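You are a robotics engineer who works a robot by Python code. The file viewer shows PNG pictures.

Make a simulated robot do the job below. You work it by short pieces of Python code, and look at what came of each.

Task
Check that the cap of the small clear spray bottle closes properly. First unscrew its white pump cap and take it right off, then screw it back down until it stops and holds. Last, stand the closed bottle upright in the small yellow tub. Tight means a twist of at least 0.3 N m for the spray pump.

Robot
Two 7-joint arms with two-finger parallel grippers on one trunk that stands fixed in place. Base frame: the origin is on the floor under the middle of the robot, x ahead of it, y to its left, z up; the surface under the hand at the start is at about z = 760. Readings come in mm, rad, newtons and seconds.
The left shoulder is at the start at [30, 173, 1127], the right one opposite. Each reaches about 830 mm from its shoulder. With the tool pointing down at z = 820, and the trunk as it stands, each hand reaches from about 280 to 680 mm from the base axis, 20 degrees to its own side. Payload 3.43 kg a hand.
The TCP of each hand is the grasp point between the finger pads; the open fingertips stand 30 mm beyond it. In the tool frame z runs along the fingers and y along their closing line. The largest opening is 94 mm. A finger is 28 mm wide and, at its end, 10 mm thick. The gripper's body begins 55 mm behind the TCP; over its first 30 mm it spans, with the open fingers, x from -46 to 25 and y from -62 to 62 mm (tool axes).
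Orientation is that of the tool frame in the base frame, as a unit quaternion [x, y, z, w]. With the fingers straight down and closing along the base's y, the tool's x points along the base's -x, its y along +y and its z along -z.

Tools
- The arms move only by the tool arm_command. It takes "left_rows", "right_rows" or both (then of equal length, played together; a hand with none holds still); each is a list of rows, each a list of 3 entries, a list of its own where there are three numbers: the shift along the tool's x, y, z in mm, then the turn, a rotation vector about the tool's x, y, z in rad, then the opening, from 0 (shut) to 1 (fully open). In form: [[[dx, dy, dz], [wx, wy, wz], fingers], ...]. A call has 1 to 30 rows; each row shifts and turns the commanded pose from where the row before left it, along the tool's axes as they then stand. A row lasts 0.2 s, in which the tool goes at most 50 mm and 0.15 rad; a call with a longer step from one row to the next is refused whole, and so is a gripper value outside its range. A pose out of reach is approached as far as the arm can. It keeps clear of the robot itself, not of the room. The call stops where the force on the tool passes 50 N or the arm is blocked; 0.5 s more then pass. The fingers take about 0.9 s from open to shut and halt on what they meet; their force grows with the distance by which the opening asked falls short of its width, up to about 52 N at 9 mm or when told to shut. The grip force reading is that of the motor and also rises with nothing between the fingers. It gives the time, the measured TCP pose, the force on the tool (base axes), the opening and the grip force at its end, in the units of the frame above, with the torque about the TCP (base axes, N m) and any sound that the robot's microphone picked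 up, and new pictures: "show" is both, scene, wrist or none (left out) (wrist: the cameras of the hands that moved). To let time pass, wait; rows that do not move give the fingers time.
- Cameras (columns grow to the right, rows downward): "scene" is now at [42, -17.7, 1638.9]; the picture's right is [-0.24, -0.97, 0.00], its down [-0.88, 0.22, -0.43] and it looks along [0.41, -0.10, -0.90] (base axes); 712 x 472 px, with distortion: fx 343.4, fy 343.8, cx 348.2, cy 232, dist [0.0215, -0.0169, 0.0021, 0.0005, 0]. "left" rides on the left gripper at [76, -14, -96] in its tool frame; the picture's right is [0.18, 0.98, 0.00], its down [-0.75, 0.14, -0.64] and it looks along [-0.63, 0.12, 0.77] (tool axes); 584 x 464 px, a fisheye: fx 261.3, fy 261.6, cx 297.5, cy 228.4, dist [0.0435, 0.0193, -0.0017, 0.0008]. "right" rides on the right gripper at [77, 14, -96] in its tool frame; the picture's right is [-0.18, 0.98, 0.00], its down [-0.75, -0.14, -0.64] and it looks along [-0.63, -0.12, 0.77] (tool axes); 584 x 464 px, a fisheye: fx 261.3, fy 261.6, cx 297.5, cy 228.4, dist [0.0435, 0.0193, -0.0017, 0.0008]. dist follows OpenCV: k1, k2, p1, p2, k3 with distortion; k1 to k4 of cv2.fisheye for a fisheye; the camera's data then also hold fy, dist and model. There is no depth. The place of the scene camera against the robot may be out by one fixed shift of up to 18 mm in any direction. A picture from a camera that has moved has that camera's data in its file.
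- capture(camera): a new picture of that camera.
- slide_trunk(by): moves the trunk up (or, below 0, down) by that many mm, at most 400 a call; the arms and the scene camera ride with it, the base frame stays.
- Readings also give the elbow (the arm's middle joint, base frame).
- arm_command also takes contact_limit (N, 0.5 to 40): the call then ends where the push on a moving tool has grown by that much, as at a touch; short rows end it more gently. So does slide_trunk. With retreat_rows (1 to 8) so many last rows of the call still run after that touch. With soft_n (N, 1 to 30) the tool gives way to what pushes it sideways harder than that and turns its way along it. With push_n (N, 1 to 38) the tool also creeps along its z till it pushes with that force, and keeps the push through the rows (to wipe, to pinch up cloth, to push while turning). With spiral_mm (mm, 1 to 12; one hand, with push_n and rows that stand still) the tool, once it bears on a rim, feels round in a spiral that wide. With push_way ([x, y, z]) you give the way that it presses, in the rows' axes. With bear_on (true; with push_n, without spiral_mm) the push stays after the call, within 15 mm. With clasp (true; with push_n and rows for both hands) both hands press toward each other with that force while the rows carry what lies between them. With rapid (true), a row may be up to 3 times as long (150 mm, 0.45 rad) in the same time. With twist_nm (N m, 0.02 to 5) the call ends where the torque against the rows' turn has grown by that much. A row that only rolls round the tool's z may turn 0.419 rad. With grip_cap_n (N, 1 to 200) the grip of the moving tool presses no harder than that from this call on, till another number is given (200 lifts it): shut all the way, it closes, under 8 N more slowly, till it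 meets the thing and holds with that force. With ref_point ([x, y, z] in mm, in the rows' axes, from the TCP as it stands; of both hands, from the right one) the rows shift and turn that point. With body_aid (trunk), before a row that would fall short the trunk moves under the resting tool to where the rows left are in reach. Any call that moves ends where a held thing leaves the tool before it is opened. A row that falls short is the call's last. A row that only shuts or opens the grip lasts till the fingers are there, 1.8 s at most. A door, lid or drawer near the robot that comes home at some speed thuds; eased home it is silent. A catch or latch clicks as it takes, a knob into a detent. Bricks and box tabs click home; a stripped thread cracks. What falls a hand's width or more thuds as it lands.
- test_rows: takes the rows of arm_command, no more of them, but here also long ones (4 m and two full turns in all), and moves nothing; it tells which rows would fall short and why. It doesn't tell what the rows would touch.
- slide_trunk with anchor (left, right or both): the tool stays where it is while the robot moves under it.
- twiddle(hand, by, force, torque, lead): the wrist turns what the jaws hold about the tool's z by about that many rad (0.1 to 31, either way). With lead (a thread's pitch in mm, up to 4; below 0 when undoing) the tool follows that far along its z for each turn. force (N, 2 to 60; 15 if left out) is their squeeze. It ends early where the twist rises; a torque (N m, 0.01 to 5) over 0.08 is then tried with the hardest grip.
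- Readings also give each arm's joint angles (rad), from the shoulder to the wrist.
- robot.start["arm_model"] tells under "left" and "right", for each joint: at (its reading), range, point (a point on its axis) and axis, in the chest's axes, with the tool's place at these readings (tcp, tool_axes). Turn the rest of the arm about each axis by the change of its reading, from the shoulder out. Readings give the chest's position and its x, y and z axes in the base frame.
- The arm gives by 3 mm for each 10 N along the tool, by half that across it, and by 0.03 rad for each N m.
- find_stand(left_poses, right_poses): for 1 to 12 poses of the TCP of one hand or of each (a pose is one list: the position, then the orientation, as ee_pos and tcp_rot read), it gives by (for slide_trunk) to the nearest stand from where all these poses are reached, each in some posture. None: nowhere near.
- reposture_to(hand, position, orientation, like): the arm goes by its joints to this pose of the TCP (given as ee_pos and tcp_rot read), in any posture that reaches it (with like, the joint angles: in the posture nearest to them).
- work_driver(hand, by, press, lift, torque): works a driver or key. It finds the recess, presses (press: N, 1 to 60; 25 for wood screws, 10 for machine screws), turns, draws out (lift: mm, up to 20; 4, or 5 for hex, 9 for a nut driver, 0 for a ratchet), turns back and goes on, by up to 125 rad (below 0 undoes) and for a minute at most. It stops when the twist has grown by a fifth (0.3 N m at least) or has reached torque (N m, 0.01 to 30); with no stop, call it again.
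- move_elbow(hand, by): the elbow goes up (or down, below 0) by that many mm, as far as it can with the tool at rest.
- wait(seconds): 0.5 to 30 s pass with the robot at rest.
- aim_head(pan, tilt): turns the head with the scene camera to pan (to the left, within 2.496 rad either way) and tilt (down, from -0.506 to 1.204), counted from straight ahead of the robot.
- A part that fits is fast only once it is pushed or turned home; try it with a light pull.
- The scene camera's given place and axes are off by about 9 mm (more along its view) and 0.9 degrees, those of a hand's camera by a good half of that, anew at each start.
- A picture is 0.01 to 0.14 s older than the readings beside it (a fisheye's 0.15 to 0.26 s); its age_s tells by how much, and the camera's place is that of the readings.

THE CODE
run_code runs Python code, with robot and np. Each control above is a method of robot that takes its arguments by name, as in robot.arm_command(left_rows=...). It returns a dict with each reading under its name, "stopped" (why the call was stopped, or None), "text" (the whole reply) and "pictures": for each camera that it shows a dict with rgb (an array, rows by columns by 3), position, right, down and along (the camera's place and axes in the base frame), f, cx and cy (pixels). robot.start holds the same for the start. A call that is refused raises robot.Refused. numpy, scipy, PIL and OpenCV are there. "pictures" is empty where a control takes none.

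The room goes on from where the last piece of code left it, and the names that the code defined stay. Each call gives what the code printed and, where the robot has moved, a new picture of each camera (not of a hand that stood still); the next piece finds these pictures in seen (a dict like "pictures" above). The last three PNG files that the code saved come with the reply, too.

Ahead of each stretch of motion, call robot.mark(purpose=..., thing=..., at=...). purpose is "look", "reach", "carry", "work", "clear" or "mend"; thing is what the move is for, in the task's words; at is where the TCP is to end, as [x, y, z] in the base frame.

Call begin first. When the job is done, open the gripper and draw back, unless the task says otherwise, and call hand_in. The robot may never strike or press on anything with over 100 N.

Request:
begin()

```text
The code runs in /workdir/runs/start0.
clock: 0.0
left_ee_pos: [469.3, 67.7, 1093.5]
left_tcp_rot: [0.0, 1.0, 0.0, 0.0]
left_force: [0.7, 0.6, -0.3]
left_moment: [-0.01, 0.02, 0.01]
left_grip_width: 94.1
left_grip_force: 0.1
left_joint angles: [-0.382, 0.552, -0.049, 1.595, -0.335, 1.138, 0.503]
left_elbow: [217.1, 195.1, 1390.1]
right_ee_pos: [459.3, -414.8, 1113.6]
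right_tcp_rot: [-0.001, 1.0, 0.0, 0.0]
right_force: [0.0, 0.2, 0.5]
right_moment: [-0.02, -0.02, 0.03]
right_grip_width: 93.8
right_grip_force: 0.0
right_joint angles: [0.188, 0.412, -0.248, 1.353, -0.232, 1.253, -0.353]
right_elbow: [184.2, -305.6, 1378.6]
trunk travel left (down, up): [-244.0, 166.0]
chest position: [-0.7, 0.2, 1126.9]
chest axes: [[1.0, 0.0004, 0.0], [-0.0004, 1.0, 0.0], [0.0, 0.0, 1.0]]
head pan, tilt: [-0.241, 1.131]
at 0 s; pictures: scene, right, left
```

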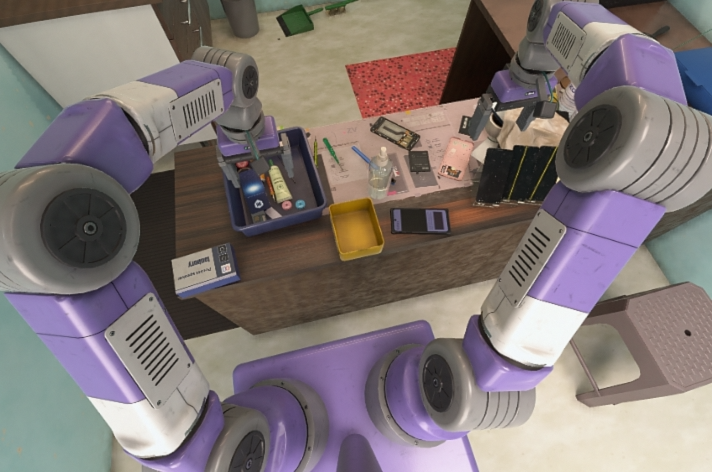

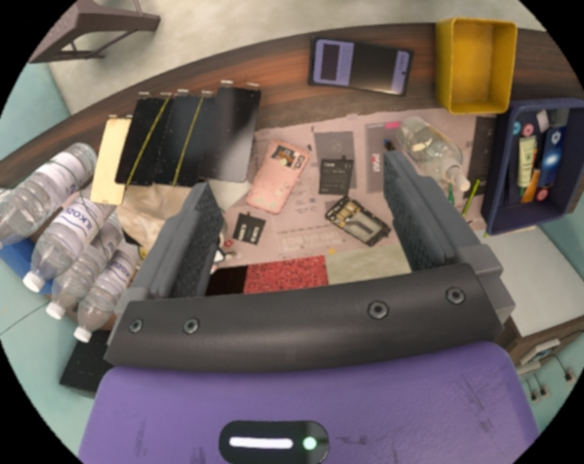

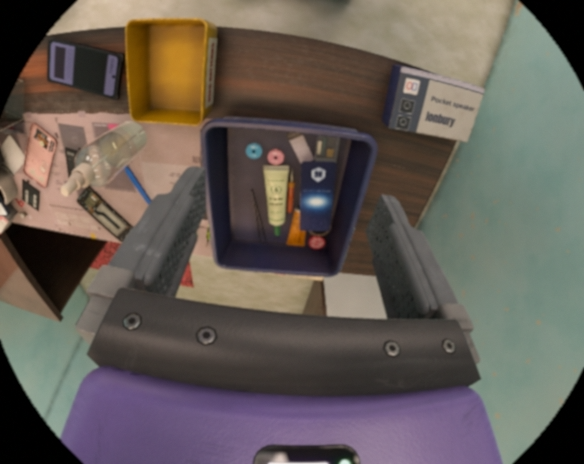

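```python
from PIL import Image
import cv2
S=robot.start
print(S.keys())
for k,p in S['pictures'].items():
    print(k,{a:(b if a!='rgb' else b.shape) for a,b in p.items()})
print(S['arm_model'])
def crop(p,box,sc,name):
    im=Image.fromarray(p['rgb']).crop(box)
    im=im.resize((im.width*sc,im.height*sc),Image.BICUBIC); im.save(name)
crop(S['pictures']['scene'],(300,110,480,270),6,'a.png')
crop(S['pictures']['left'],(30,0,230,240),5,'b.png')
crop(S['pictures']['right'],(360,0,540,230),5,'c.png')
```

```text
dict_keys(['stopped', 'text', 'clock', 'left_ee_pos', 'left_tcp_rot', 'left_force', 'left_moment', 'left_grip_width', 'left_grip_force', 'left_joint angles', 'left_elbow', 'right_ee_pos', 'right_tcp_rot', 'right_force', 'right_moment', 'right_grip_width', 'right_grip_force', 'right_joint angles', 'right_elbow', 'trunk travel left (down, up)', 'chest position', 'chest axes', 'head pan, tilt', 'pictures', 'arm_model'])
scene {'position': array([  42. ,  -17.7, 1638.9]), 'right': array([-0.2381, -0.9712,  0.    ]), 'down': array([-0.8787,  0.2154, -0.426 ]), 'along': array([ 0.4137, -0.1014, -0.9047]), 'f': 343.4, 'cx': 348.2, 'cy': 232.0, 'fy': 343.8, 'dist': array([ 0.0215, -0.0169,  0.0021,  0.0005,  0.    ]), 'model': 'radial', 'age_s': 0.04, 'rgb': (472, 712, 3)}
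right {'position': array([ 381.9, -401.2, 1210.2]), 'right': array([0.1828, 0.9832, 0.001 ]), 'down': array([ 0.7531, -0.1407,  0.6426]), 'along': array([ 0.632 , -0.1167, -0.7662]), 'f': 261.3, 'cx': 297.5, 'cy': 228.4, 'fy': 261.6, 'dist': array([ 0.0435,  0.0193, -0.0017,  0.0008]), 'model': 'fisheye', 'age_s': 0.231, 'rgb': (464, 584, 3)}
left {'position': array([ 394.9,   53.2, 1189.6]), 'right': array([-1.838e-01,  9.830e-01,  1.000e-04]), 'down': array([0.7528, 0.1407, 0.643 ]), 'along': array([ 0.632 ,  0.1183, -0.7658]), 'f': 261.3, 'cx': 297.5, 'cy': 228.4, 'fy': 261.6, 'dist': array([ 0.0435,  0.0193, -0.0017,  0.0008]), 'model': 'fisheye', 'age_s': 0.243, 'rgb': (464, 584, 3)}
{'left': {'at': [-0.38223, 0.551, -0.04974, 1.59488, -0.33528, 1.13848, 0.50213], 'range': [[-2.25147, 2.25147], [-1.46608, 2.05949], [-2.56563, 2.56563], [0.03491, 2.56563], [-2.86234, 2.86234], [-2.00713, 2.00713], [-3.00197, 3.00197]], 'point': [[30.0, 119.2, -148.5], [30.0, 173.4, 0.0], [77.0, 184.0, 83.9], [215.3, 193.1, 265.5], [309.0, 155.0, 256.0], [470.2, 66.6, 171.3], [470.2, 66.6, 101.3]], 'axis': [[0.0, 0.3429, 0.9394], [0.373, 0.8716, -0.3182], [-0.4858, -0.1087, -0.8673], [0.3333, 0.8942, -0.2987], [-0.7961, 0.4367, 0.4189], [0.4809, 0.8768, 0.0], [-0.0001, 0.0, 1.0]], 'slides': [False, False, False, False, False, False, False], 'tcp': [470.2, 66.6, -33.7], 'tool_axes': [[-1.0, -0.0004, -0.0001], [-0.0004, 1.0, 0.0], [0.0001, 0.0, -1.0]]}, 'right': {'at': [0.1878, 0.4126, -0.24836, 1.3528, -0.2323, 1.25262, -0.35168], 'range': [[-2.25147, 2.25147], [-1.46608, 2.05949], [-2.56563, 2.56563], [0.03491, 2.56563], [-2.86234, 2.86234], [-2.00713, 2.00713], [-3.00197, 3.00197]], 'point': [[30.0, -119.2, -148.5], [30.0, -173.4, 0.0], [68.1, -210.6, 80.8], [186.3, -306.2, 251.3], [278.6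, -348.7, 254.4], [459.1, -414.8, 191.2], [459.2, -414.8, 121.2]], 'axis': [[0.0, 0.3429, -0.9394], [0.1866, 0.9229, 0.3369], [0.3939, -0.3844, 0.8349], [0.4021, 0.8889, 0.2196], [0.8922, -0.3265, -0.3121], [0.3439, 0.939, 0.0009], [0.0009, 0.0006, -1.0]], 'slides': [False, False, False, False, False, False, False], 'tcp': [459.3, -414.7, -13.8], 'tool_axes': [[-1.0, -0.0006, -0.001], [-0.0006, 1.0, 0.0006], [0.0009, 0.0006, -1.0]]}}
at 0 s; pictures: a.png, b.png, c.png
```

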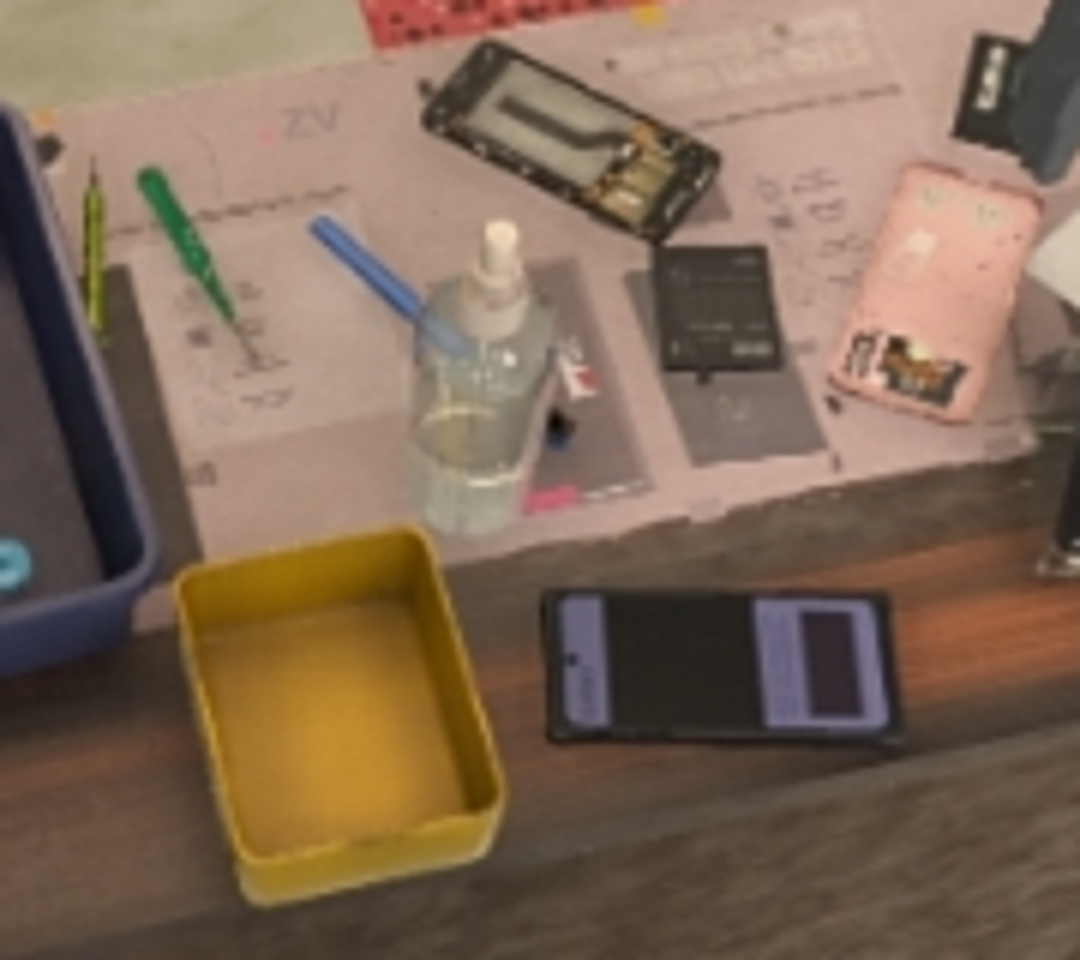

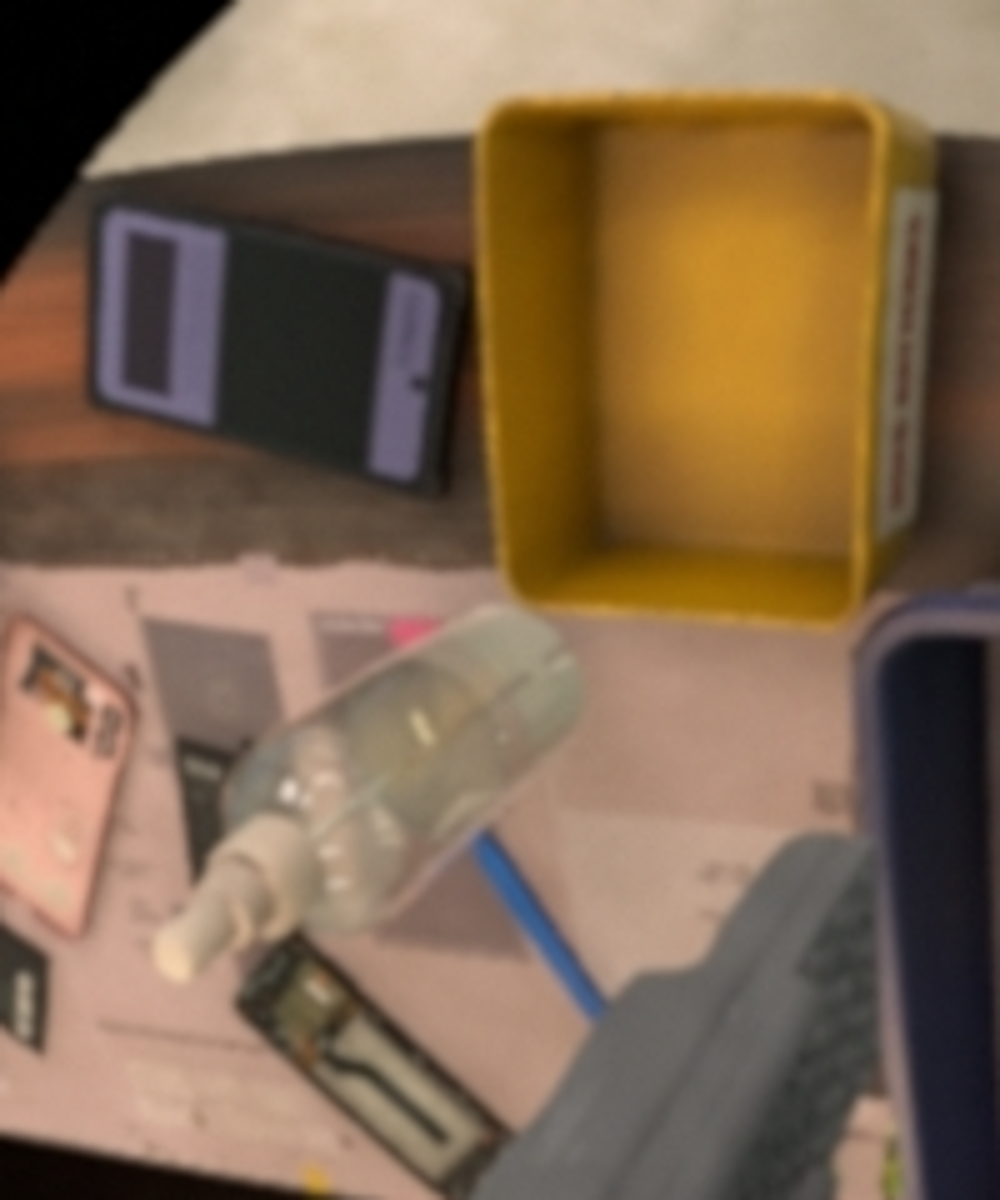

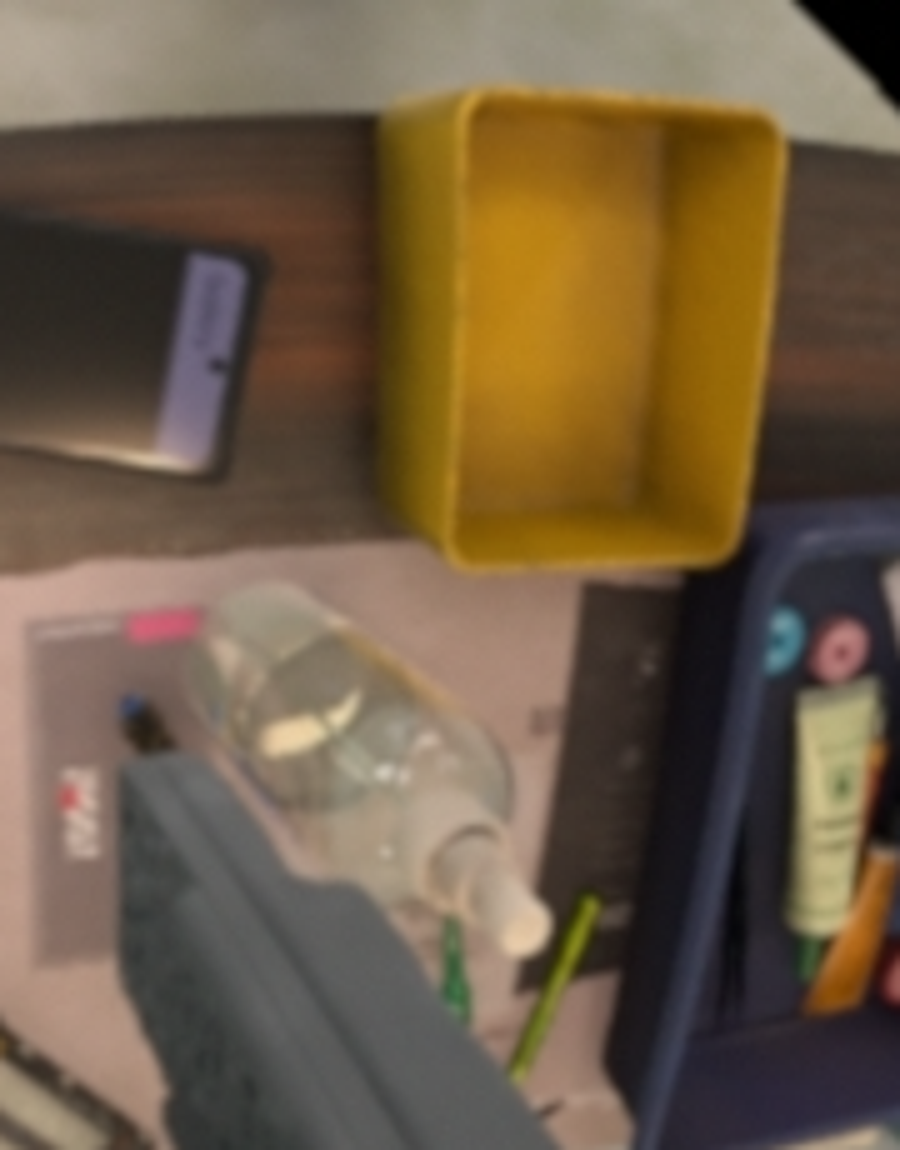

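```python
from scipy.spatial.transform import Rotation as Rot
np.set_printoptions(precision=3,suppress=True,linewidth=150)
def Kof(p): return np.array([[p['f'],0,p['cx']],[0,p['fy'],p['cy']],[0,0,1.]])
def Rof(p): return np.stack([p['right'],p['down'],p['along']],1)
def ray(p,uv):
    pts=np.array([[uv]],float)
    if p['model']=='fisheye': n=cv2.fisheye.undistortPoints(pts,Kof(p),np.array(p['dist'],float))[0,0]
    else: n=cv2.undistortPoints(pts,Kof(p),np.array(p['dist'],float))[0,0]
    d=Rof(p)@np.array([n[0],n[1],1]); return np.array(p['position'],float),d/np.linalg.norm(d)
def proj(p,X):
    X=np.atleast_2d(np.array(X,float)); c=(X-p['position'])@Rof(p)
    if p['model']=='fisheye':
        r=np.hypot(c[:,0],c[:,1]); th=np.arctan2(r,c[:,2]); k=p['dist']
        td=th*(1+k[0]*th**2+k[1]*th**4+k[2]*th**6+k[3]*th**8)
        return np.stack([p['cx']+p['f']*td*c[:,0]/np.maximum(r,1e-9),p['cy']+p['fy']*td*c[:,1]/np.maximum(r,1e-9)],1)
    return cv2.projectPoints(c,np.zeros(3),np.zeros(3),Kof(p),np.array(p['dist'],float))[0][:,0]
def tri(obs):
    A=np.zeros((3,3));b=np.zeros(3);rs=[ray(p,uv) for p,uv in obs]
    for o,d in rs:
        M=np.eye(3)-np.outer(d,d);A+=M;b+=M@o
    X=np.linalg.solve(A,b)
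    return X,[round(float(np.linalg.norm(np.cross(X-o,d))),1) for o,d in rs]
def onz(p,uv,z):
    o,d=ray(p,uv); return o+d*(z-o[2])/d[2]
P=S['pictures'];sc,L,R=P['scene'],P['left'],P['right']
fs=lambda x,y:(x/6+300-.5,y/6+110-.5)
fl=lambda x,y:(x/5+30-.5,y/5-.5)
fr=lambda x,y:(x/5+360-.5,y/5-.5)
def t3(n,a,b,c):
    print(n,tri([(sc,fs(*a)),(L,fl(*b)),(R,fr(*c))]),tri([(L,fl(*b)),(R,fr(*c))]))
t3('top',(501,232),(174,960),(526,932))
t3('collar top',(498,285),(243,897),(465,865))
t3('base',(466,490),(520,675),(255,655))
t3('tub far right',(425,528),(512,600),(455,560))
t3('tub far left',(178,575),(853,618),(737,556))
t3('tub near left',(245,868),(880,100),(782,118))
t3('tub near right',(503,800),(487,105),(468,92))
t3('phone cam',(572,660),(418,384),(217,366))
t3('pink',(552,497),(415,632),(163,625))
```

```text
top (array([ 566.234, -224.488,  956.706]), [12.2, 13.8, 6.0]) (array([ 570.795, -217.677,  956.988]), [8.0, 8.0])
collar top (array([ 565.469, -225.646,  923.76 ]), [13.1, 15.1, 6.4]) (array([ 570.354, -219.067,  924.417]), [9.0, 9.0])
base (array([ 566.066, -225.463,  758.657]), [12.6, 15.2, 6.8]) (array([ 570.321, -220.354,  760.69 ]), [9.8, 9.8])
tub far right (array([ 512.349, -184.002,  825.42 ]), [13.7, 15.6, 7.2]) (array([ 516.893, -177.674,  827.233]), [9.6, 9.6])
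tub far left (array([512.177, -69.974, 827.543]), [11.3, 12.6, 5.1]) (array([516.037, -64.774, 828.654]), [7.5, 7.5])
tub near left (array([369.614, -69.661, 820.746]), [10.4, 11.7, 6.4]) (array([373.894, -66.559, 825.41 ]), [7.5, 7.5])
tub near right (array([ 370.798, -183.997,  823.119]), [9.4, 12.0, 7.3]) (array([ 374.315, -179.637,  826.181]), [8.4, 8.4])
phone cam (array([ 455.818, -246.03 ,  772.501]), [12.5, 14.8, 7.3]) (array([ 460.173, -241.019,  777.054]), [9.5, 9.5])
pink (array([ 547.951, -264.38 ,  766.19 ]), [12.6, 15.3, 7.0]) (array([ 552.098, -259.325,  769.076]), [9.9, 9.9])
at 0 s; pictures: none, as the robot has not moved
```

```python
def ortho(p,z=760,x0=330,x1=800,y0=-560,y1=220,res=0.7):
    xs=np.arange(x1,x0,-res);ys=np.arange(y1,y0,-res)
    X,Y=np.meshgrid(xs,ys,indexing='ij')
    uv=proj(p,np.stack([X.ravel(),Y.ravel(),np.full(X.size,z)],1)).astype(np.float32)
    return cv2.remap(p['rgb'],uv[:,0].reshape(X.shape),uv[:,1].reshape(X.shape),cv2.INTER_CUBIC)
Image.fromarray(ortho(sc)).save('a.png')
crop(L,(0,0,584,464),2,'b.png');crop(R,(0,0,584,464),2,'c.png')
print('bin near right',tri([(sc,(325,207)),(L,(204,122)),(R,(511,103))]))
print('bin near left',tri([(sc,(235,232)),(L,(374,137))]))
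print('bin far right',tri([(sc,(302,128)),(L,(214,265)),(R,(490,232))]))
```

```text
bin near right (array([505.177, -61.089, 829.516]), [6.7, 15.7, 10.5])
bin near left (array([507.603, 193.285, 792.082]), [7.4, 7.4])
bin far right (array([773.192, -46.015, 852.876]), [11.3, 17.3, 7.4])
at 0 s; pictures: a.png, b.png, c.png
```

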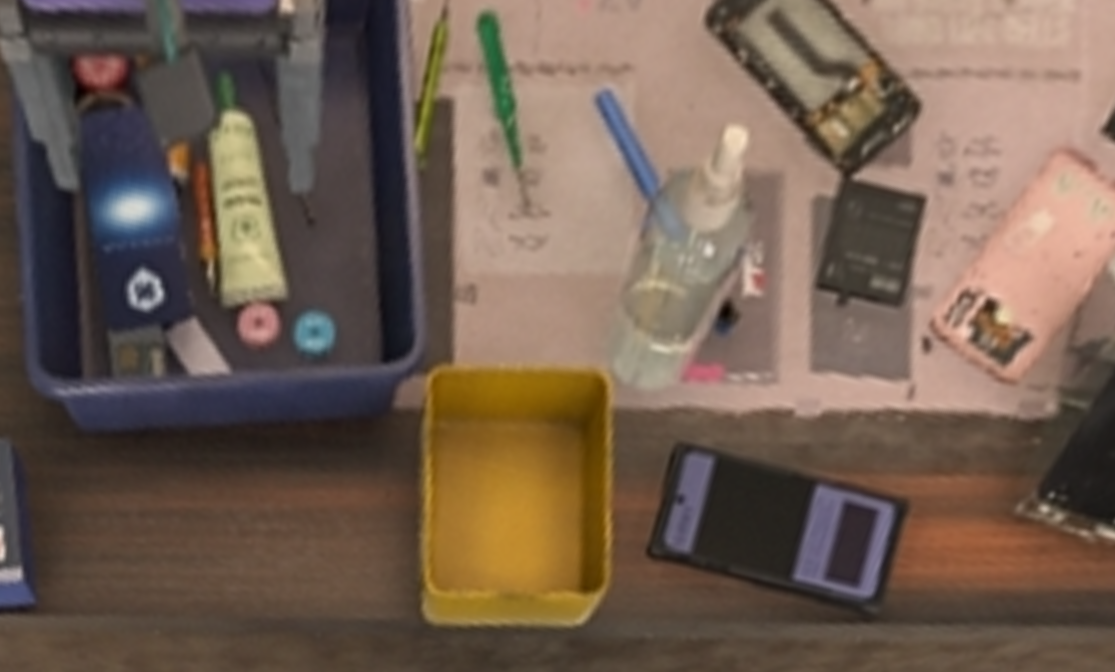

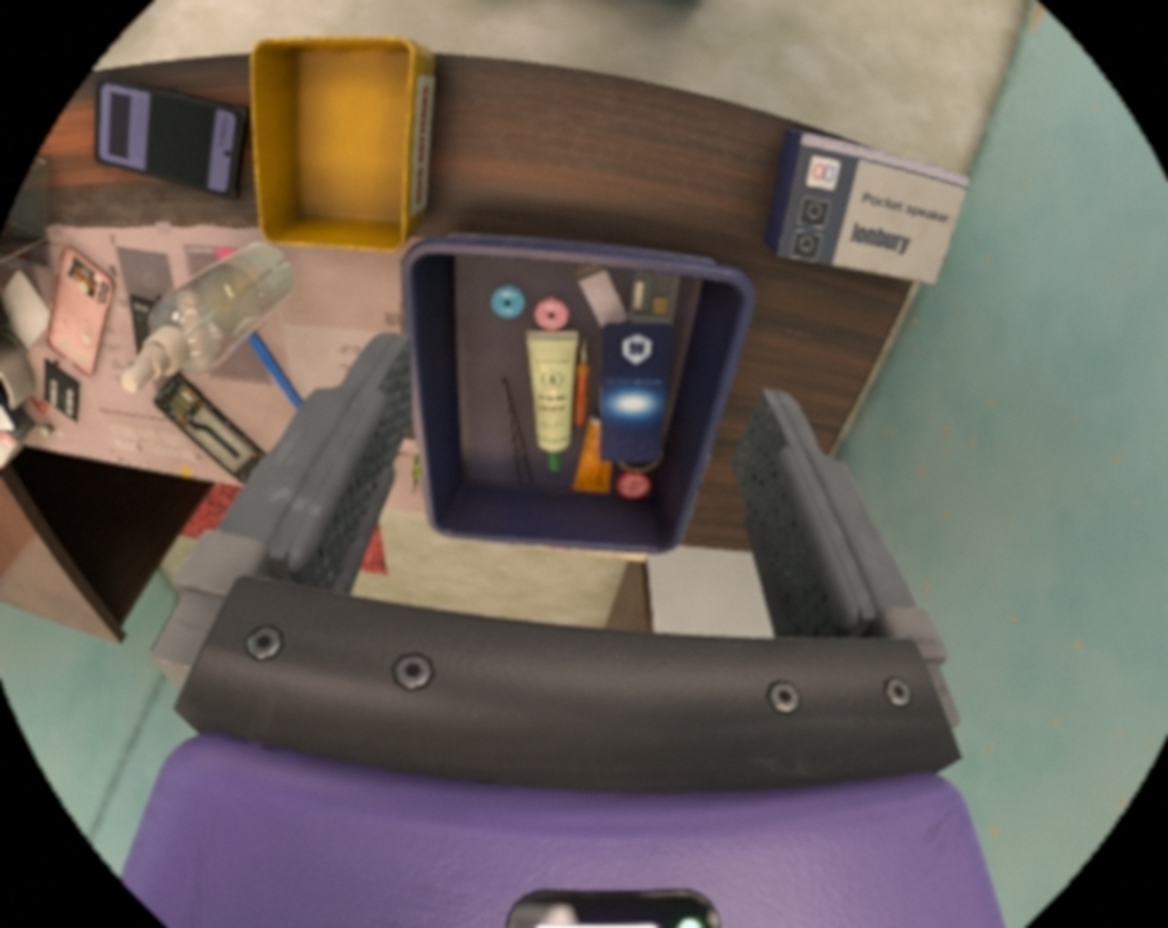

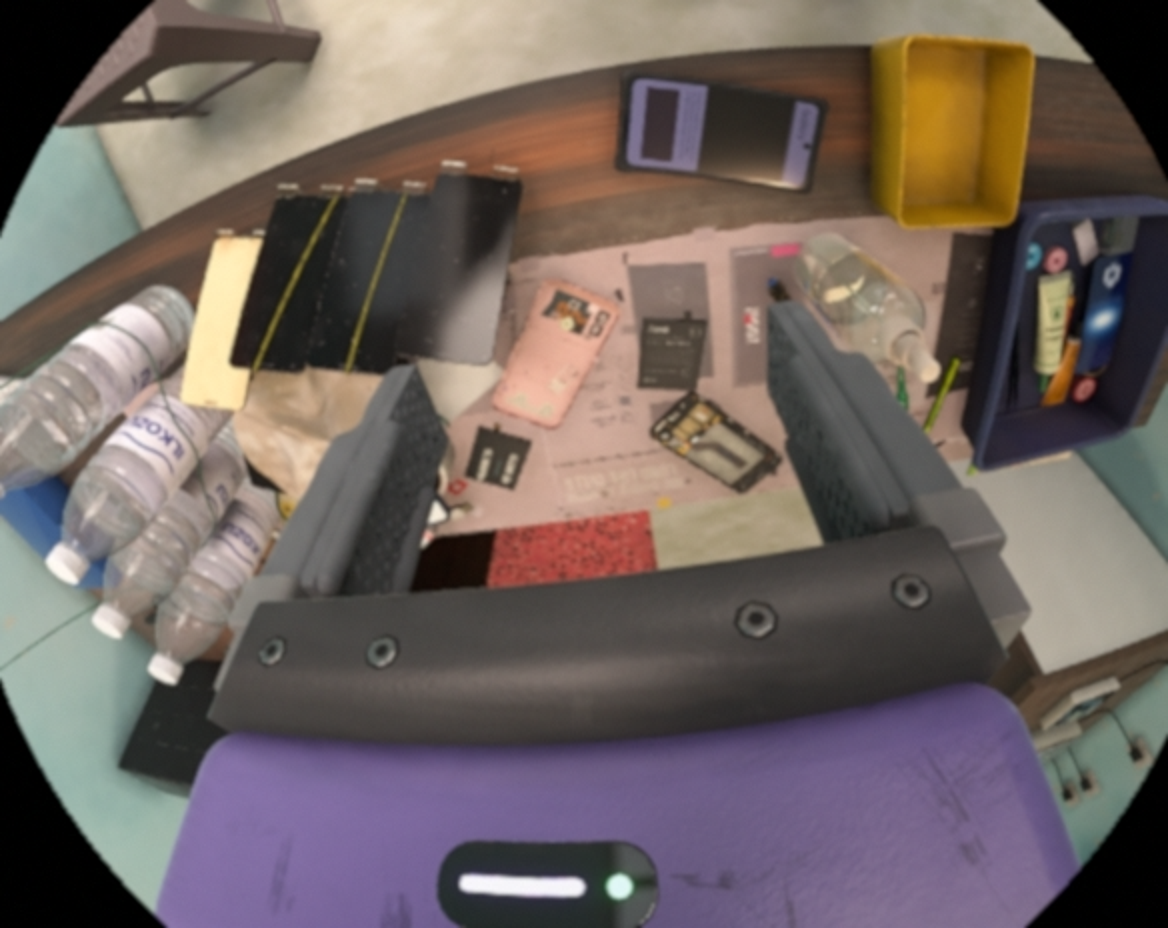

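```python
def avg(cam,n=6):
    ps=[robot.capture(camera=cam)['pictures'][cam] for _ in range(n)]
    p=dict(ps[-1]); p['rgb']=np.mean([q['rgb'].astype(float) for q in ps],0).round().astype(np.uint8); 
    print(cam,np.std(ps[0]['rgb'].astype(float)-ps[-1]['rgb']))
    return p
crop(sc,(200,90,500,280),4,'a.png')
crop(L,(0,10,390,290),3,'b.png')
crop(R,(200,0,584,280),3,'c.png')
```

```text
at 0 s; pictures: a.png, b.png, c.png
```

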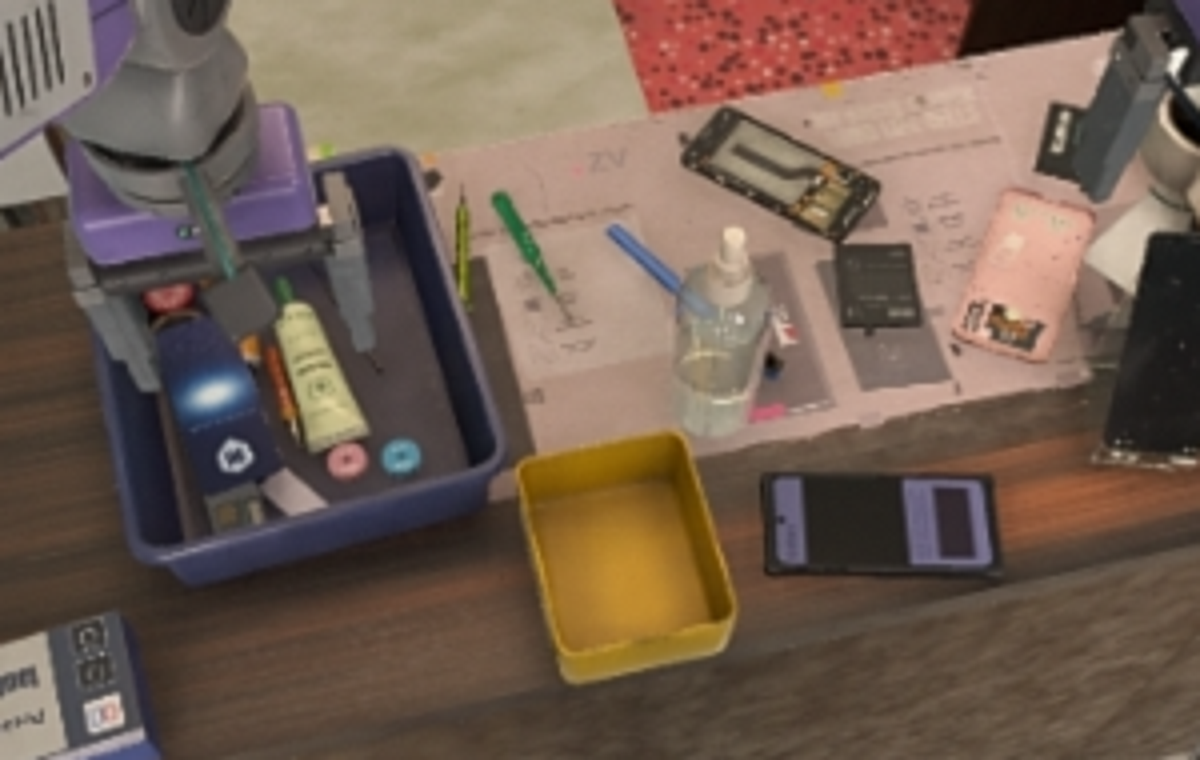

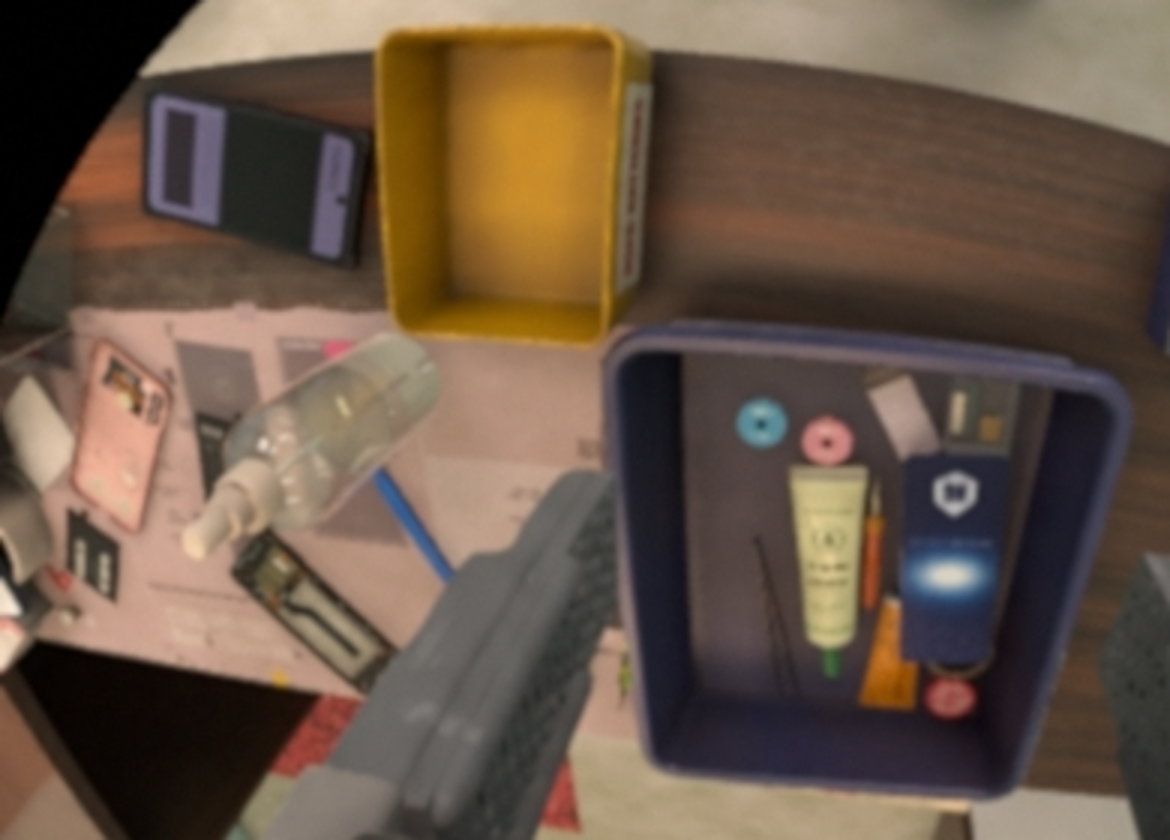

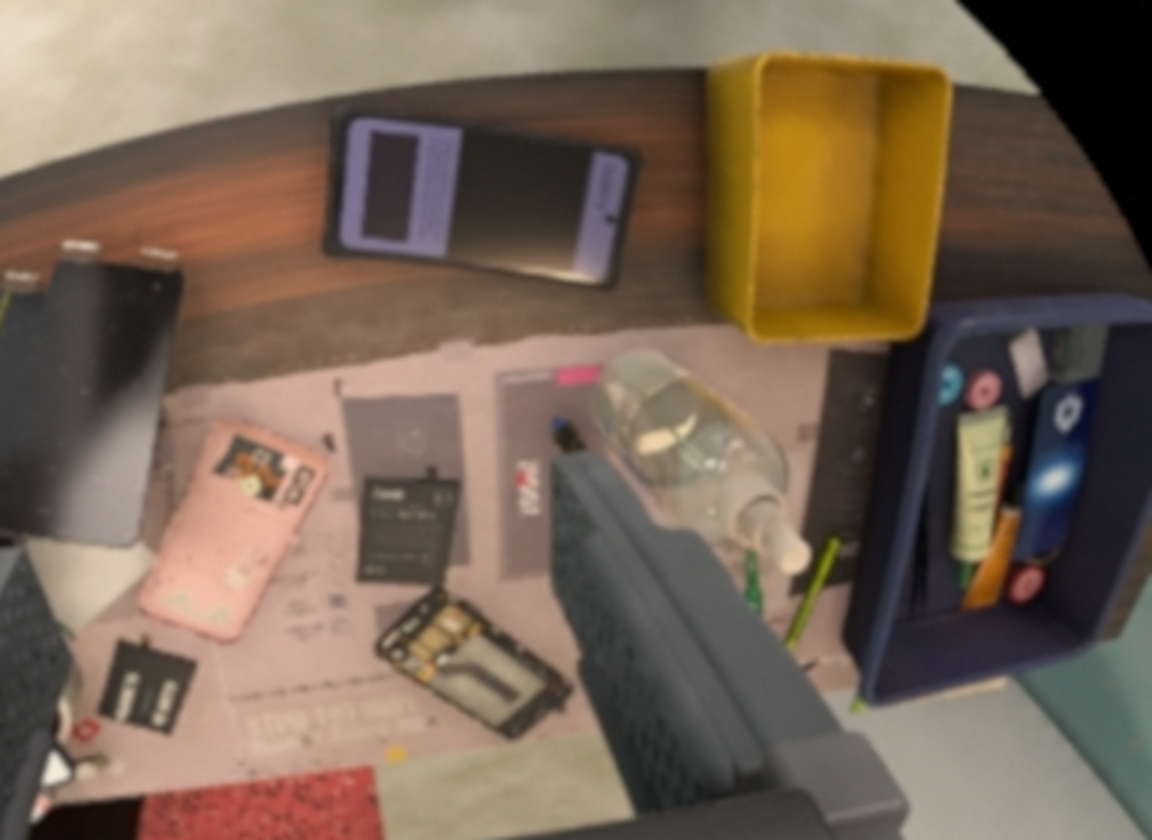

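```python
from scipy.optimize import least_squares
gs=lambda x,y:(x/4+200-.5,y/4+90-.5)
gl=lambda x,y:(x/3-.5,y/3+10-.5)
gr=lambda x,y:(x/3+200-.5,y/3-.5)
views={'s0':('scene',sc),'l0':('left',L),'r0':('right',R)}
pts={}
def add(n,a,b,c,F=(gs,gl,gr)):
    pts[n]={k:f(*v) for k,f,v in zip(['s0','l0','r0'],F,[a,b,c]) if v}
add('cyan',(401,457),(762,423),(948,385))
add('pinkb',(347,460),(827,441),(984,389))
add('redb',(169,296),(951,697),(1027,584))
add('logo',(234,456),(955,492),(1069,411))
add('glow',(207,394),(947,575),(1053,481))
add('yel',(831,89),(280,680),(397,754))
add('phonerect',(955,522),(180,158),(391,186))
add('tape',(870,419),(245,311),(457,350))
add('dot',(956,349),(169,377),(329,442))
add('greycorner',(953,380),(176,341),(342,397))
add('binNR',(495,462),(622,346),(945,322))
add('binFR',(404,154),(660,765),(873,697))
add('binNL',(148,555),(1115,392),None)
add('box',(104,715),None,None); pts['box']['l0']=(823/2-.5,173/2-.5)
F2=(fs,fl,fr)
add('top',(501,232),(174,960),(526,932),F2)
add('phonecam',(572,660),(418,384),(217,366),F2)
add('tubFR',(422,531),(515,598),(457,558),F2)
add('tubFL',(181,578),(851,614),(734,553),F2)
add('tubNL',(247,862),(876,105),(777,121),F2)
add('tubNR',(499,803),(492,110),(471,96),F2)
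planar={'yel','tape','greycorner'}
screws={'left':np.array([(264,642),(413,671),(784,696),(898,691)])/2-.5,'right':np.array([(272,651),(382,651),(756,620),(911,591)])/2-.5}
def corr(p,c):
    q=dict(p);Rm=Rof(p);q['position']=p['position']+Rm@c[:3];Rn=Rm@Rot.from_rotvec(c[3:]).as_matrix()
    q['right'],q['down'],q['along']=Rn.T;return q
def pose(r,h): return np.array(r[h+'_ee_pos'],float),Rot.from_quat(r[h+'_tcp_rot']).as_matrix()
cams=['scene','left','right']
def BA(verbose=True):
    names=list(pts)
    X0=[tri([(views[k][1],uv) for k,uv in pts[n].items()])[0] for n in names]
    x0=np.r_[np.zeros(18),25,50,-60,25,30,-60,760,np.ravel(X0)]
    def res(x,det=False):
        C={c:x[6*i:6*i+6] for i,c in enumerate(cams)};V={k:corr(p,C[c]) for k,(c,p) in views.items()}
        r=[];X=x[25:].reshape(-1,3);D={}
        for c,s in zip(cams,[1,.55,.55]): r+=list(C[c][:3]/(7*s))+list(C[c][3:]/(0.012*s))
        for k in V:
            idx=[i for i,n in enumerate(names) if k in pts[n]]
            if not idx: continue
            e=proj(V[k],X[idx])-np.array([pts[names[i]][k] for i in idx])
            w=np.array([1.5 if names[i][:3] in('bin','tub') else .5 for i in idx])
            r+=list((e/w[:,None]).ravel()); D[k]={names[i]:ee.round(1).tolist() for i,ee in zip(idx,e)}
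        for i,n in enumerate(names):
            if n in planar: r.append((X[i,2]-x[24])/.5)
        r.append((x[24]-760)/3)
        a=x[18:24];T=np.array([[a[0],-a[1],a[2]],[a[3],-a[4],a[5]],[a[3],a[4],a[5]],[a[0],a[1],a[2]]])
        for h,k in(('left','l0'),('right','r0')):
            p0,R0=pose(S,h);e=proj(V[k],p0+T@R0.T)-screws[h];r+=list(e.ravel()/1.0);D[h]=e.round(1).tolist()
        return D if det else np.array(r)
    o=least_squares(res,x0,x_scale='jac',loss='soft_l1',f_scale=2)
    C={c:o.x[6*i:6*i+6] for i,c in enumerate(cams)};X=dict(zip(names,o.x[25:].reshape(-1,3)))
    if verbose:
        print(o.cost,C,o.x[18:25]);[print(n,X[n]) for n in X if not n.startswith('f_')]
        for k,v in res(o.x,True).items(): print(k,v if not isinstance(v,dict) else {a:b for a,b in v.items() if max(map(abs,b))>.9})
    return C,X
C,X=BA()
```

```text
19.404303129170103 {'scene': array([-10.284,   1.914,   3.442,   0.008,  -0.006,  -0.008]), 'left': array([ 3.908, -3.005, -1.506,  0.014,  0.001,  0.011]), 'right': array([ 0.529,  3.508,  1.063, -0.007,  0.001, -0.   ])} [ 24.96   39.427 -69.454  24.826  21.668 -69.412 760.354]
cyan [570.037  15.682 771.947]
pinkb [576.038  53.849 769.989]
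redb [750.075 164.769 776.868]
logo [587.236 130.276 787.424]
glow [645.754 139.584 785.014]
yel [ 849.772 -400.76   760.391]
phonerect [ 427.947 -357.431  770.066]
tape [ 527.548 -330.751  760.459]
dot [ 573.478 -413.757  761.518]
greycorner [ 547.207 -401.275  760.22 ]
binNR [512.042 -49.278 829.861]
binFR [791.143 -30.23  836.492]
binNL [495.308 185.023 836.718]
box [407.259 231.719 801.89 ]
top [ 569.831 -217.833  953.925]
phonecam [ 457.893 -239.215  770.486]
tubFR [ 514.872 -175.417  821.601]
tubFL [514.003 -63.    823.025]
tubNL [372.447 -63.362 820.266]
tubNR [ 372.774 -175.018  820.634]
s0 {'glow': [1.5, 0.0], 'binNR': [0.9, 1.1], 'binFR': [-1.0, 0.0]}
l0 {'binNR': [0.3, -1.1]}
r0 {'binNR': [0.3, 2.6]}
left [[-0.0, 0.1], [0.1, -0.1], [0.1, 0.0], [-0.1, -0.0]]
right [[-0.0, -0.2], [0.0, 0.1], [0.0, -0.0], [0.0, 0.1]]
at 0 s; pictures: none, as the robot has not moved
```

```python
from PIL import ImageDraw
def vplane(p,c,z0=740,z1=980,w=60,s=4):
    d=np.array(c[:2])-p['position'][:2];d/=np.linalg.norm(d);e=np.array([d[1],-d[0],0])
    zs=np.arange(z1,z0,-1/s);us=np.arange(-w,w,1/s);Z,U=np.meshgrid(zs,us,indexing='ij')
    Pn=np.array([c[0],c[1],0])+U[...,None]*e+Z[...,None]*np.array([0,0,1])
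    uv=proj(p,Pn.reshape(-1,3)).astype(np.float32)
    im=Image.fromarray(cv2.remap(p['rgb'],uv[:,0].reshape(Z.shape),uv[:,1].reshape(Z.shape),cv2.INTER_CUBIC));dr=ImageDraw.Draw(im)
    for z in range(int(np.ceil(z0/10)*10),int(z1),10): dr.line([0,(z1-z)*s,12,(z1-z)*s],fill='red');dr.text((14,(z1-z)*s-5),str(z),fill='red');dr.line([w*s-2,(z1-z)*s,w*s+2,(z1-z)*s],fill='red')
    for u in range(-int(w//10)*10,int(w),10): dr.line([(u+w)*s,0,(u+w)*s,10],fill='red')
    return np.array(im)
def overlay(p,c,prof,box,s):
    im=Image.fromarray(p['rgb']).crop(box);im=im.resize((im.width*s,im.height*s),Image.BICUBIC);dr=ImageDraw.Draw(im)
    a=np.linspace(0,2*np.pi,48)
    for z,r in prof:
        uv=(proj(p,np.stack([c[0]+r*np.cos(a),c[1]+r*np.sin(a),0*a+z],1))+.5-np.array(box[:2]))*s
        for u,v in uv: dr.ellipse([u-.7,v-.7,u+.7,v+.7],fill='red')
    return im
V={k:corr(p,C[c]) for k,(c,p) in views.items()}
B=X['top']
Image.fromarray(np.hstack([vplane(V[k],B) for k in V])).save('a.png')
prof=[(760,27),(875,28),(900,14.5),(918,14.5),(954,6.5)]
overlay(V['l0'],B,prof,(50,105,160,205),9).save('b.png')
overlay(V['r0'],B,prof,(385,105,485,205),9).save('c.png')
```

```text
at 0 s; pictures: a.png, b.png, c.png
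```

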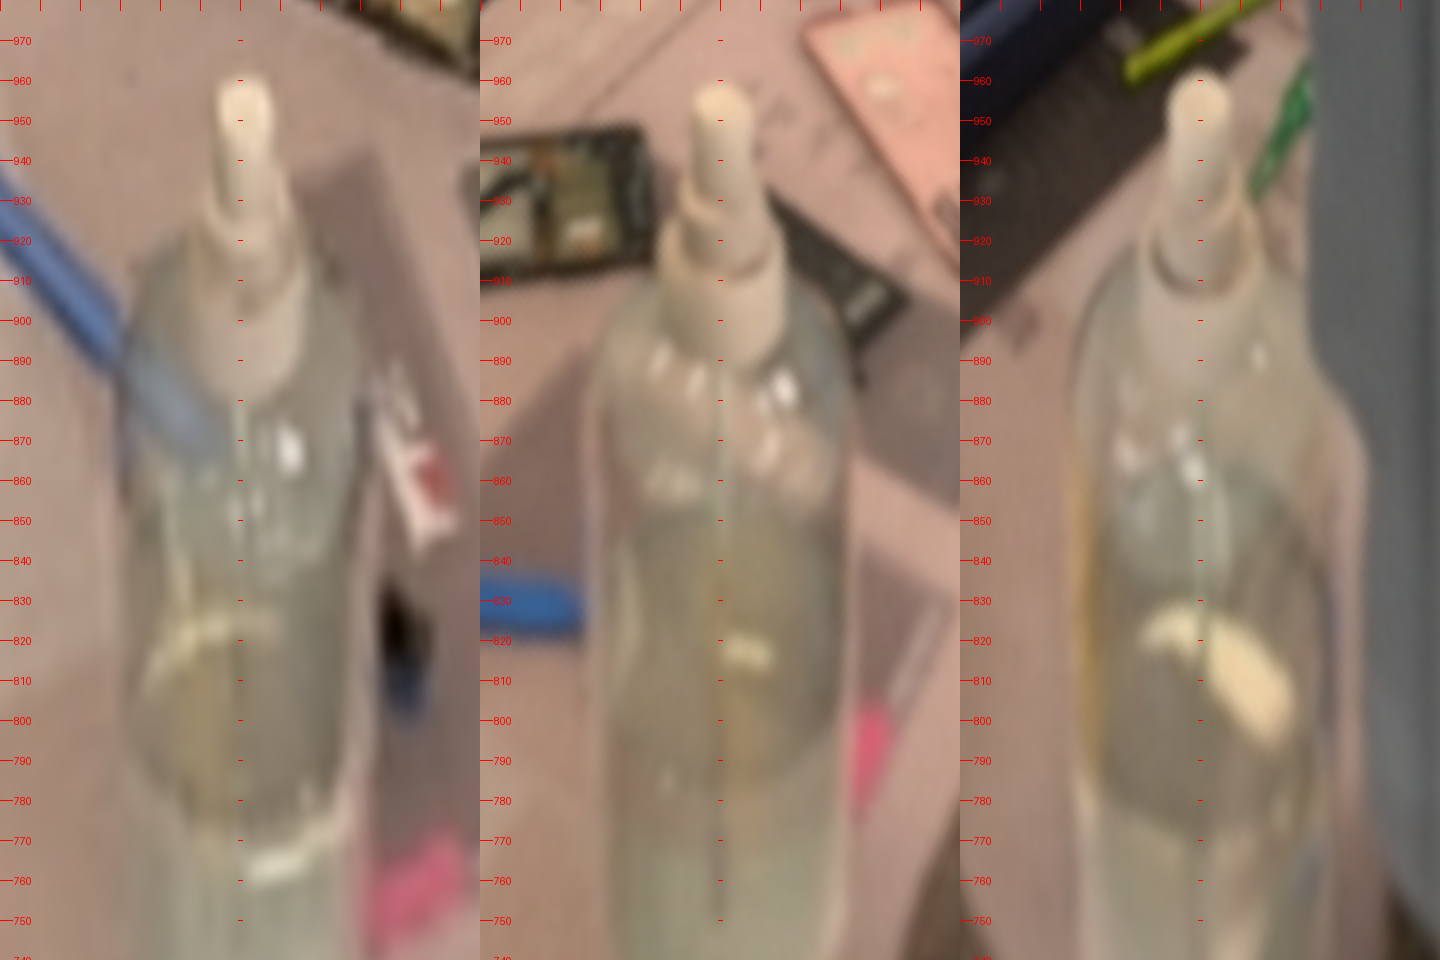

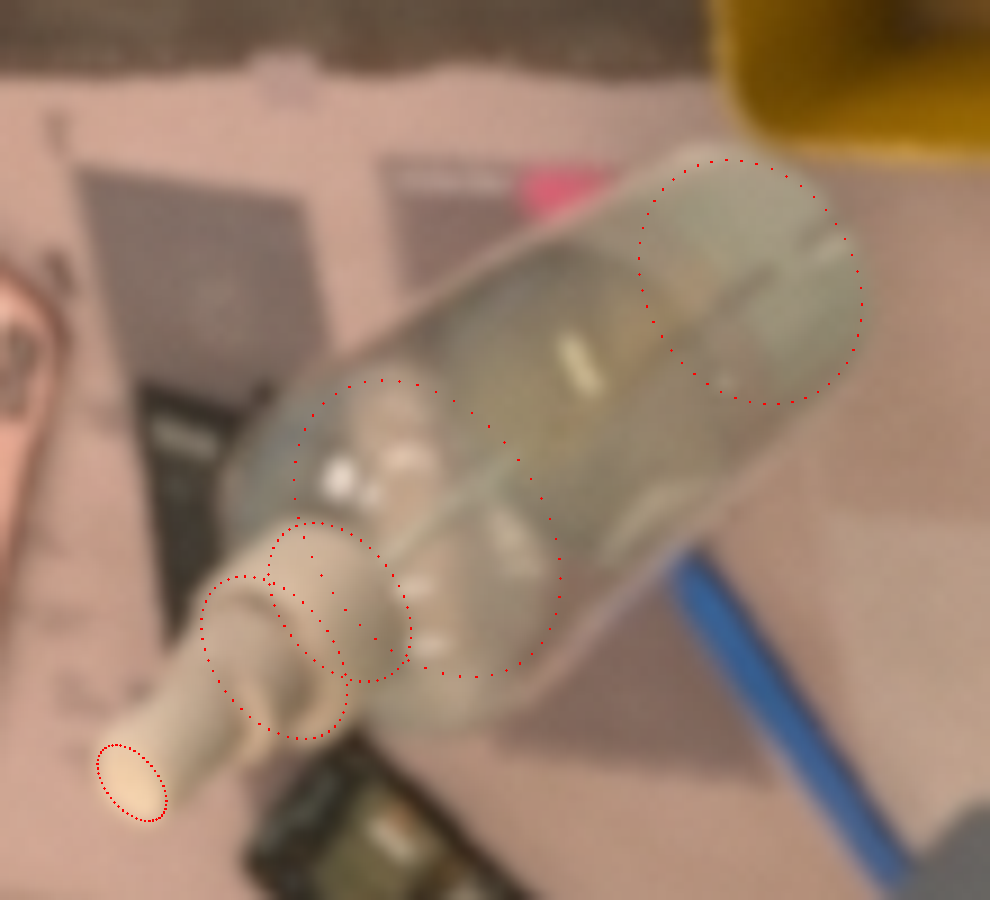

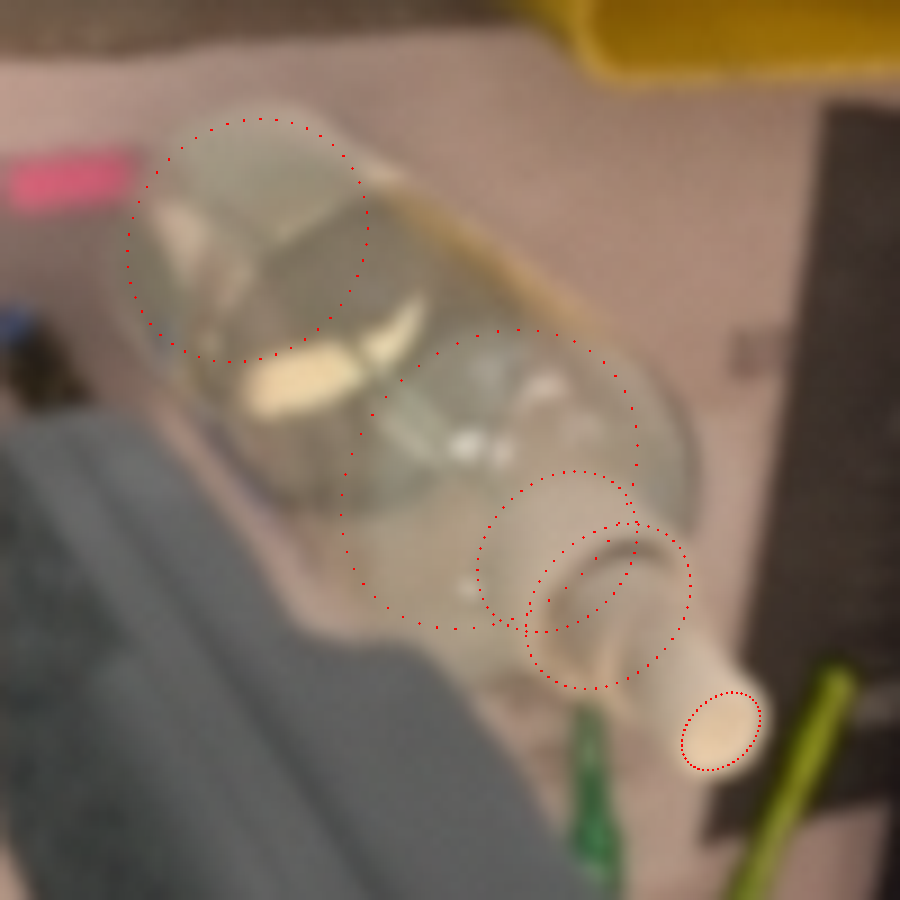

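```python
AM=S['arm_model'];chest=np.array(S['chest position'])
def fk(h,q,full=False):
    m=AM[h];Rm=np.eye(3);t=np.zeros(3);js=[]
    for a,p,ax,qq in zip(m['at'],m['point'],m['axis'],q):
        p=np.array(p);js.append(Rm@p+t+chest);Ri=Rot.from_rotvec(np.array(ax)/np.linalg.norm(ax)*(qq-a)).as_matrix()
        t=Rm@(p-Ri@p)+t;Rm=Rm@Ri
    out=(Rm@np.array(m['tcp'])+t+chest,Rm@np.array(m['tool_axes']).T)
    return out+(js,) if full else out
def ik(h,p,Rm,q0):
    rg=np.array(AM[h]['range'])
    def f(q):
        a,b=fk(h,q);return np.r_[(a-p),300*Rot.from_matrix(b@Rm.T).as_rotvec(),2*(q-q0)]
    o=least_squares(f,np.clip(q0,rg[:,0]+.01,rg[:,1]-.01),bounds=(rg[:,0],rg[:,1]));return o.x,np.linalg.norm(o.fun[:6])
def side(az,tilt):
    a,t=np.radians([az,tilt]);z=np.array([np.cos(a)*np.cos(t),np.sin(a)*np.cos(t),-np.sin(t)]);x=np.array([np.cos(a)*np.sin(t),np.sin(a)*np.sin(t),np.cos(t)])
    return np.stack([x,np.cross(z,x),z],1)
def down(roll): return np.diag([-1.,1,-1])@Rot.from_rotvec([0,0,roll]).as_matrix()
def rows_of(p0,R0,path):
    rows=[]
    for p,Rm,g in path:
        rows.append([(R0.T@(p-p0)).tolist(),Rot.from_matrix(R0.T@Rm).as_rotvec().tolist(),float(g)]);p0,R0=p,Rm
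    return rows
def line(p0,R0,p1,R1,n,g0,g1=None,ease=False):
    g1=g0 if g1 is None else g1;w=Rot.from_matrix(R0.T@R1).as_rotvec();out=[]
    for i in range(1,n+1):
        s=i/n
        if ease: s=.5*s+.5*(3*s*s-2*s**3)
        out.append((p0+(np.array(p1)-p0)*s,R0@Rot.from_rotvec(w*s).as_matrix(),g0+(g1-g0)*s))
    return out
pl,Rl=pose(S,'left');pr,Rr=pose(S,'right')
for az in(-50,-65,-80,-90):
    Rg=side(az,18);pg=np.array([570,-218,858.])-8*Rg[:,2];pre=pg-85*Rg[:,2]+[0,0,10]
    path=line(pl,Rl,pre,Rg,22,1)+line(pre,Rg,pg,Rg,4,1);q=np.array(S['left_joint angles'])
    for p,Rm,g in path: q,e=ik('left',p,Rm,q)
    print(az,q,round(e,1),fk('left',q,True)[2][3],fk('left',q,True)[2][5])
    print(robot.test_rows(left_rows=rows_of(pl,Rl,path))['text'])
for z in(931,1000,1100):
    q,e=ik('right',np.array([570,-218,z]),down(0),np.array(S['right_joint angles']));print(z,q,e)
```

```text
-50 [ 0.427  2.041  1.253  1.428  0.19  -0.421  0.846] 0.0 [300.265 201.119 950.736] [439.781 -62.811 923.803]
every row is in reach
-65 [ 0.307  1.782  0.978  1.279  0.847 -0.003  0.492] 0.0 [ 334.801  205.773 1022.751] [484.377 -34.399 923.803]
every row is in reach
-80 [0.006 1.599 0.44  1.005 0.943 0.578 0.831] 0.0 [ 350.773  147.214 1092.665] [534.817 -18.494 923.803]
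every row is in reach
-90 [-0.084  1.693  0.322  0.688  0.793  0.889  1.051] 0.0 [ 343.173  113.344 1071.526] [569.991 -15.416 923.806]
every row is in reach
931 [-0.059  0.935 -0.232  1.263 -0.203  0.939  0.041] 0.012313427142155125
1000 [-0.094  0.831 -0.22   1.226 -0.213  1.087  0.045] 0.011332073935399515
1100 [-0.139  0.745 -0.204  1.06  -0.218  1.349  0.037] 0.018768155767988137
at 0 s; pictures: scene
```

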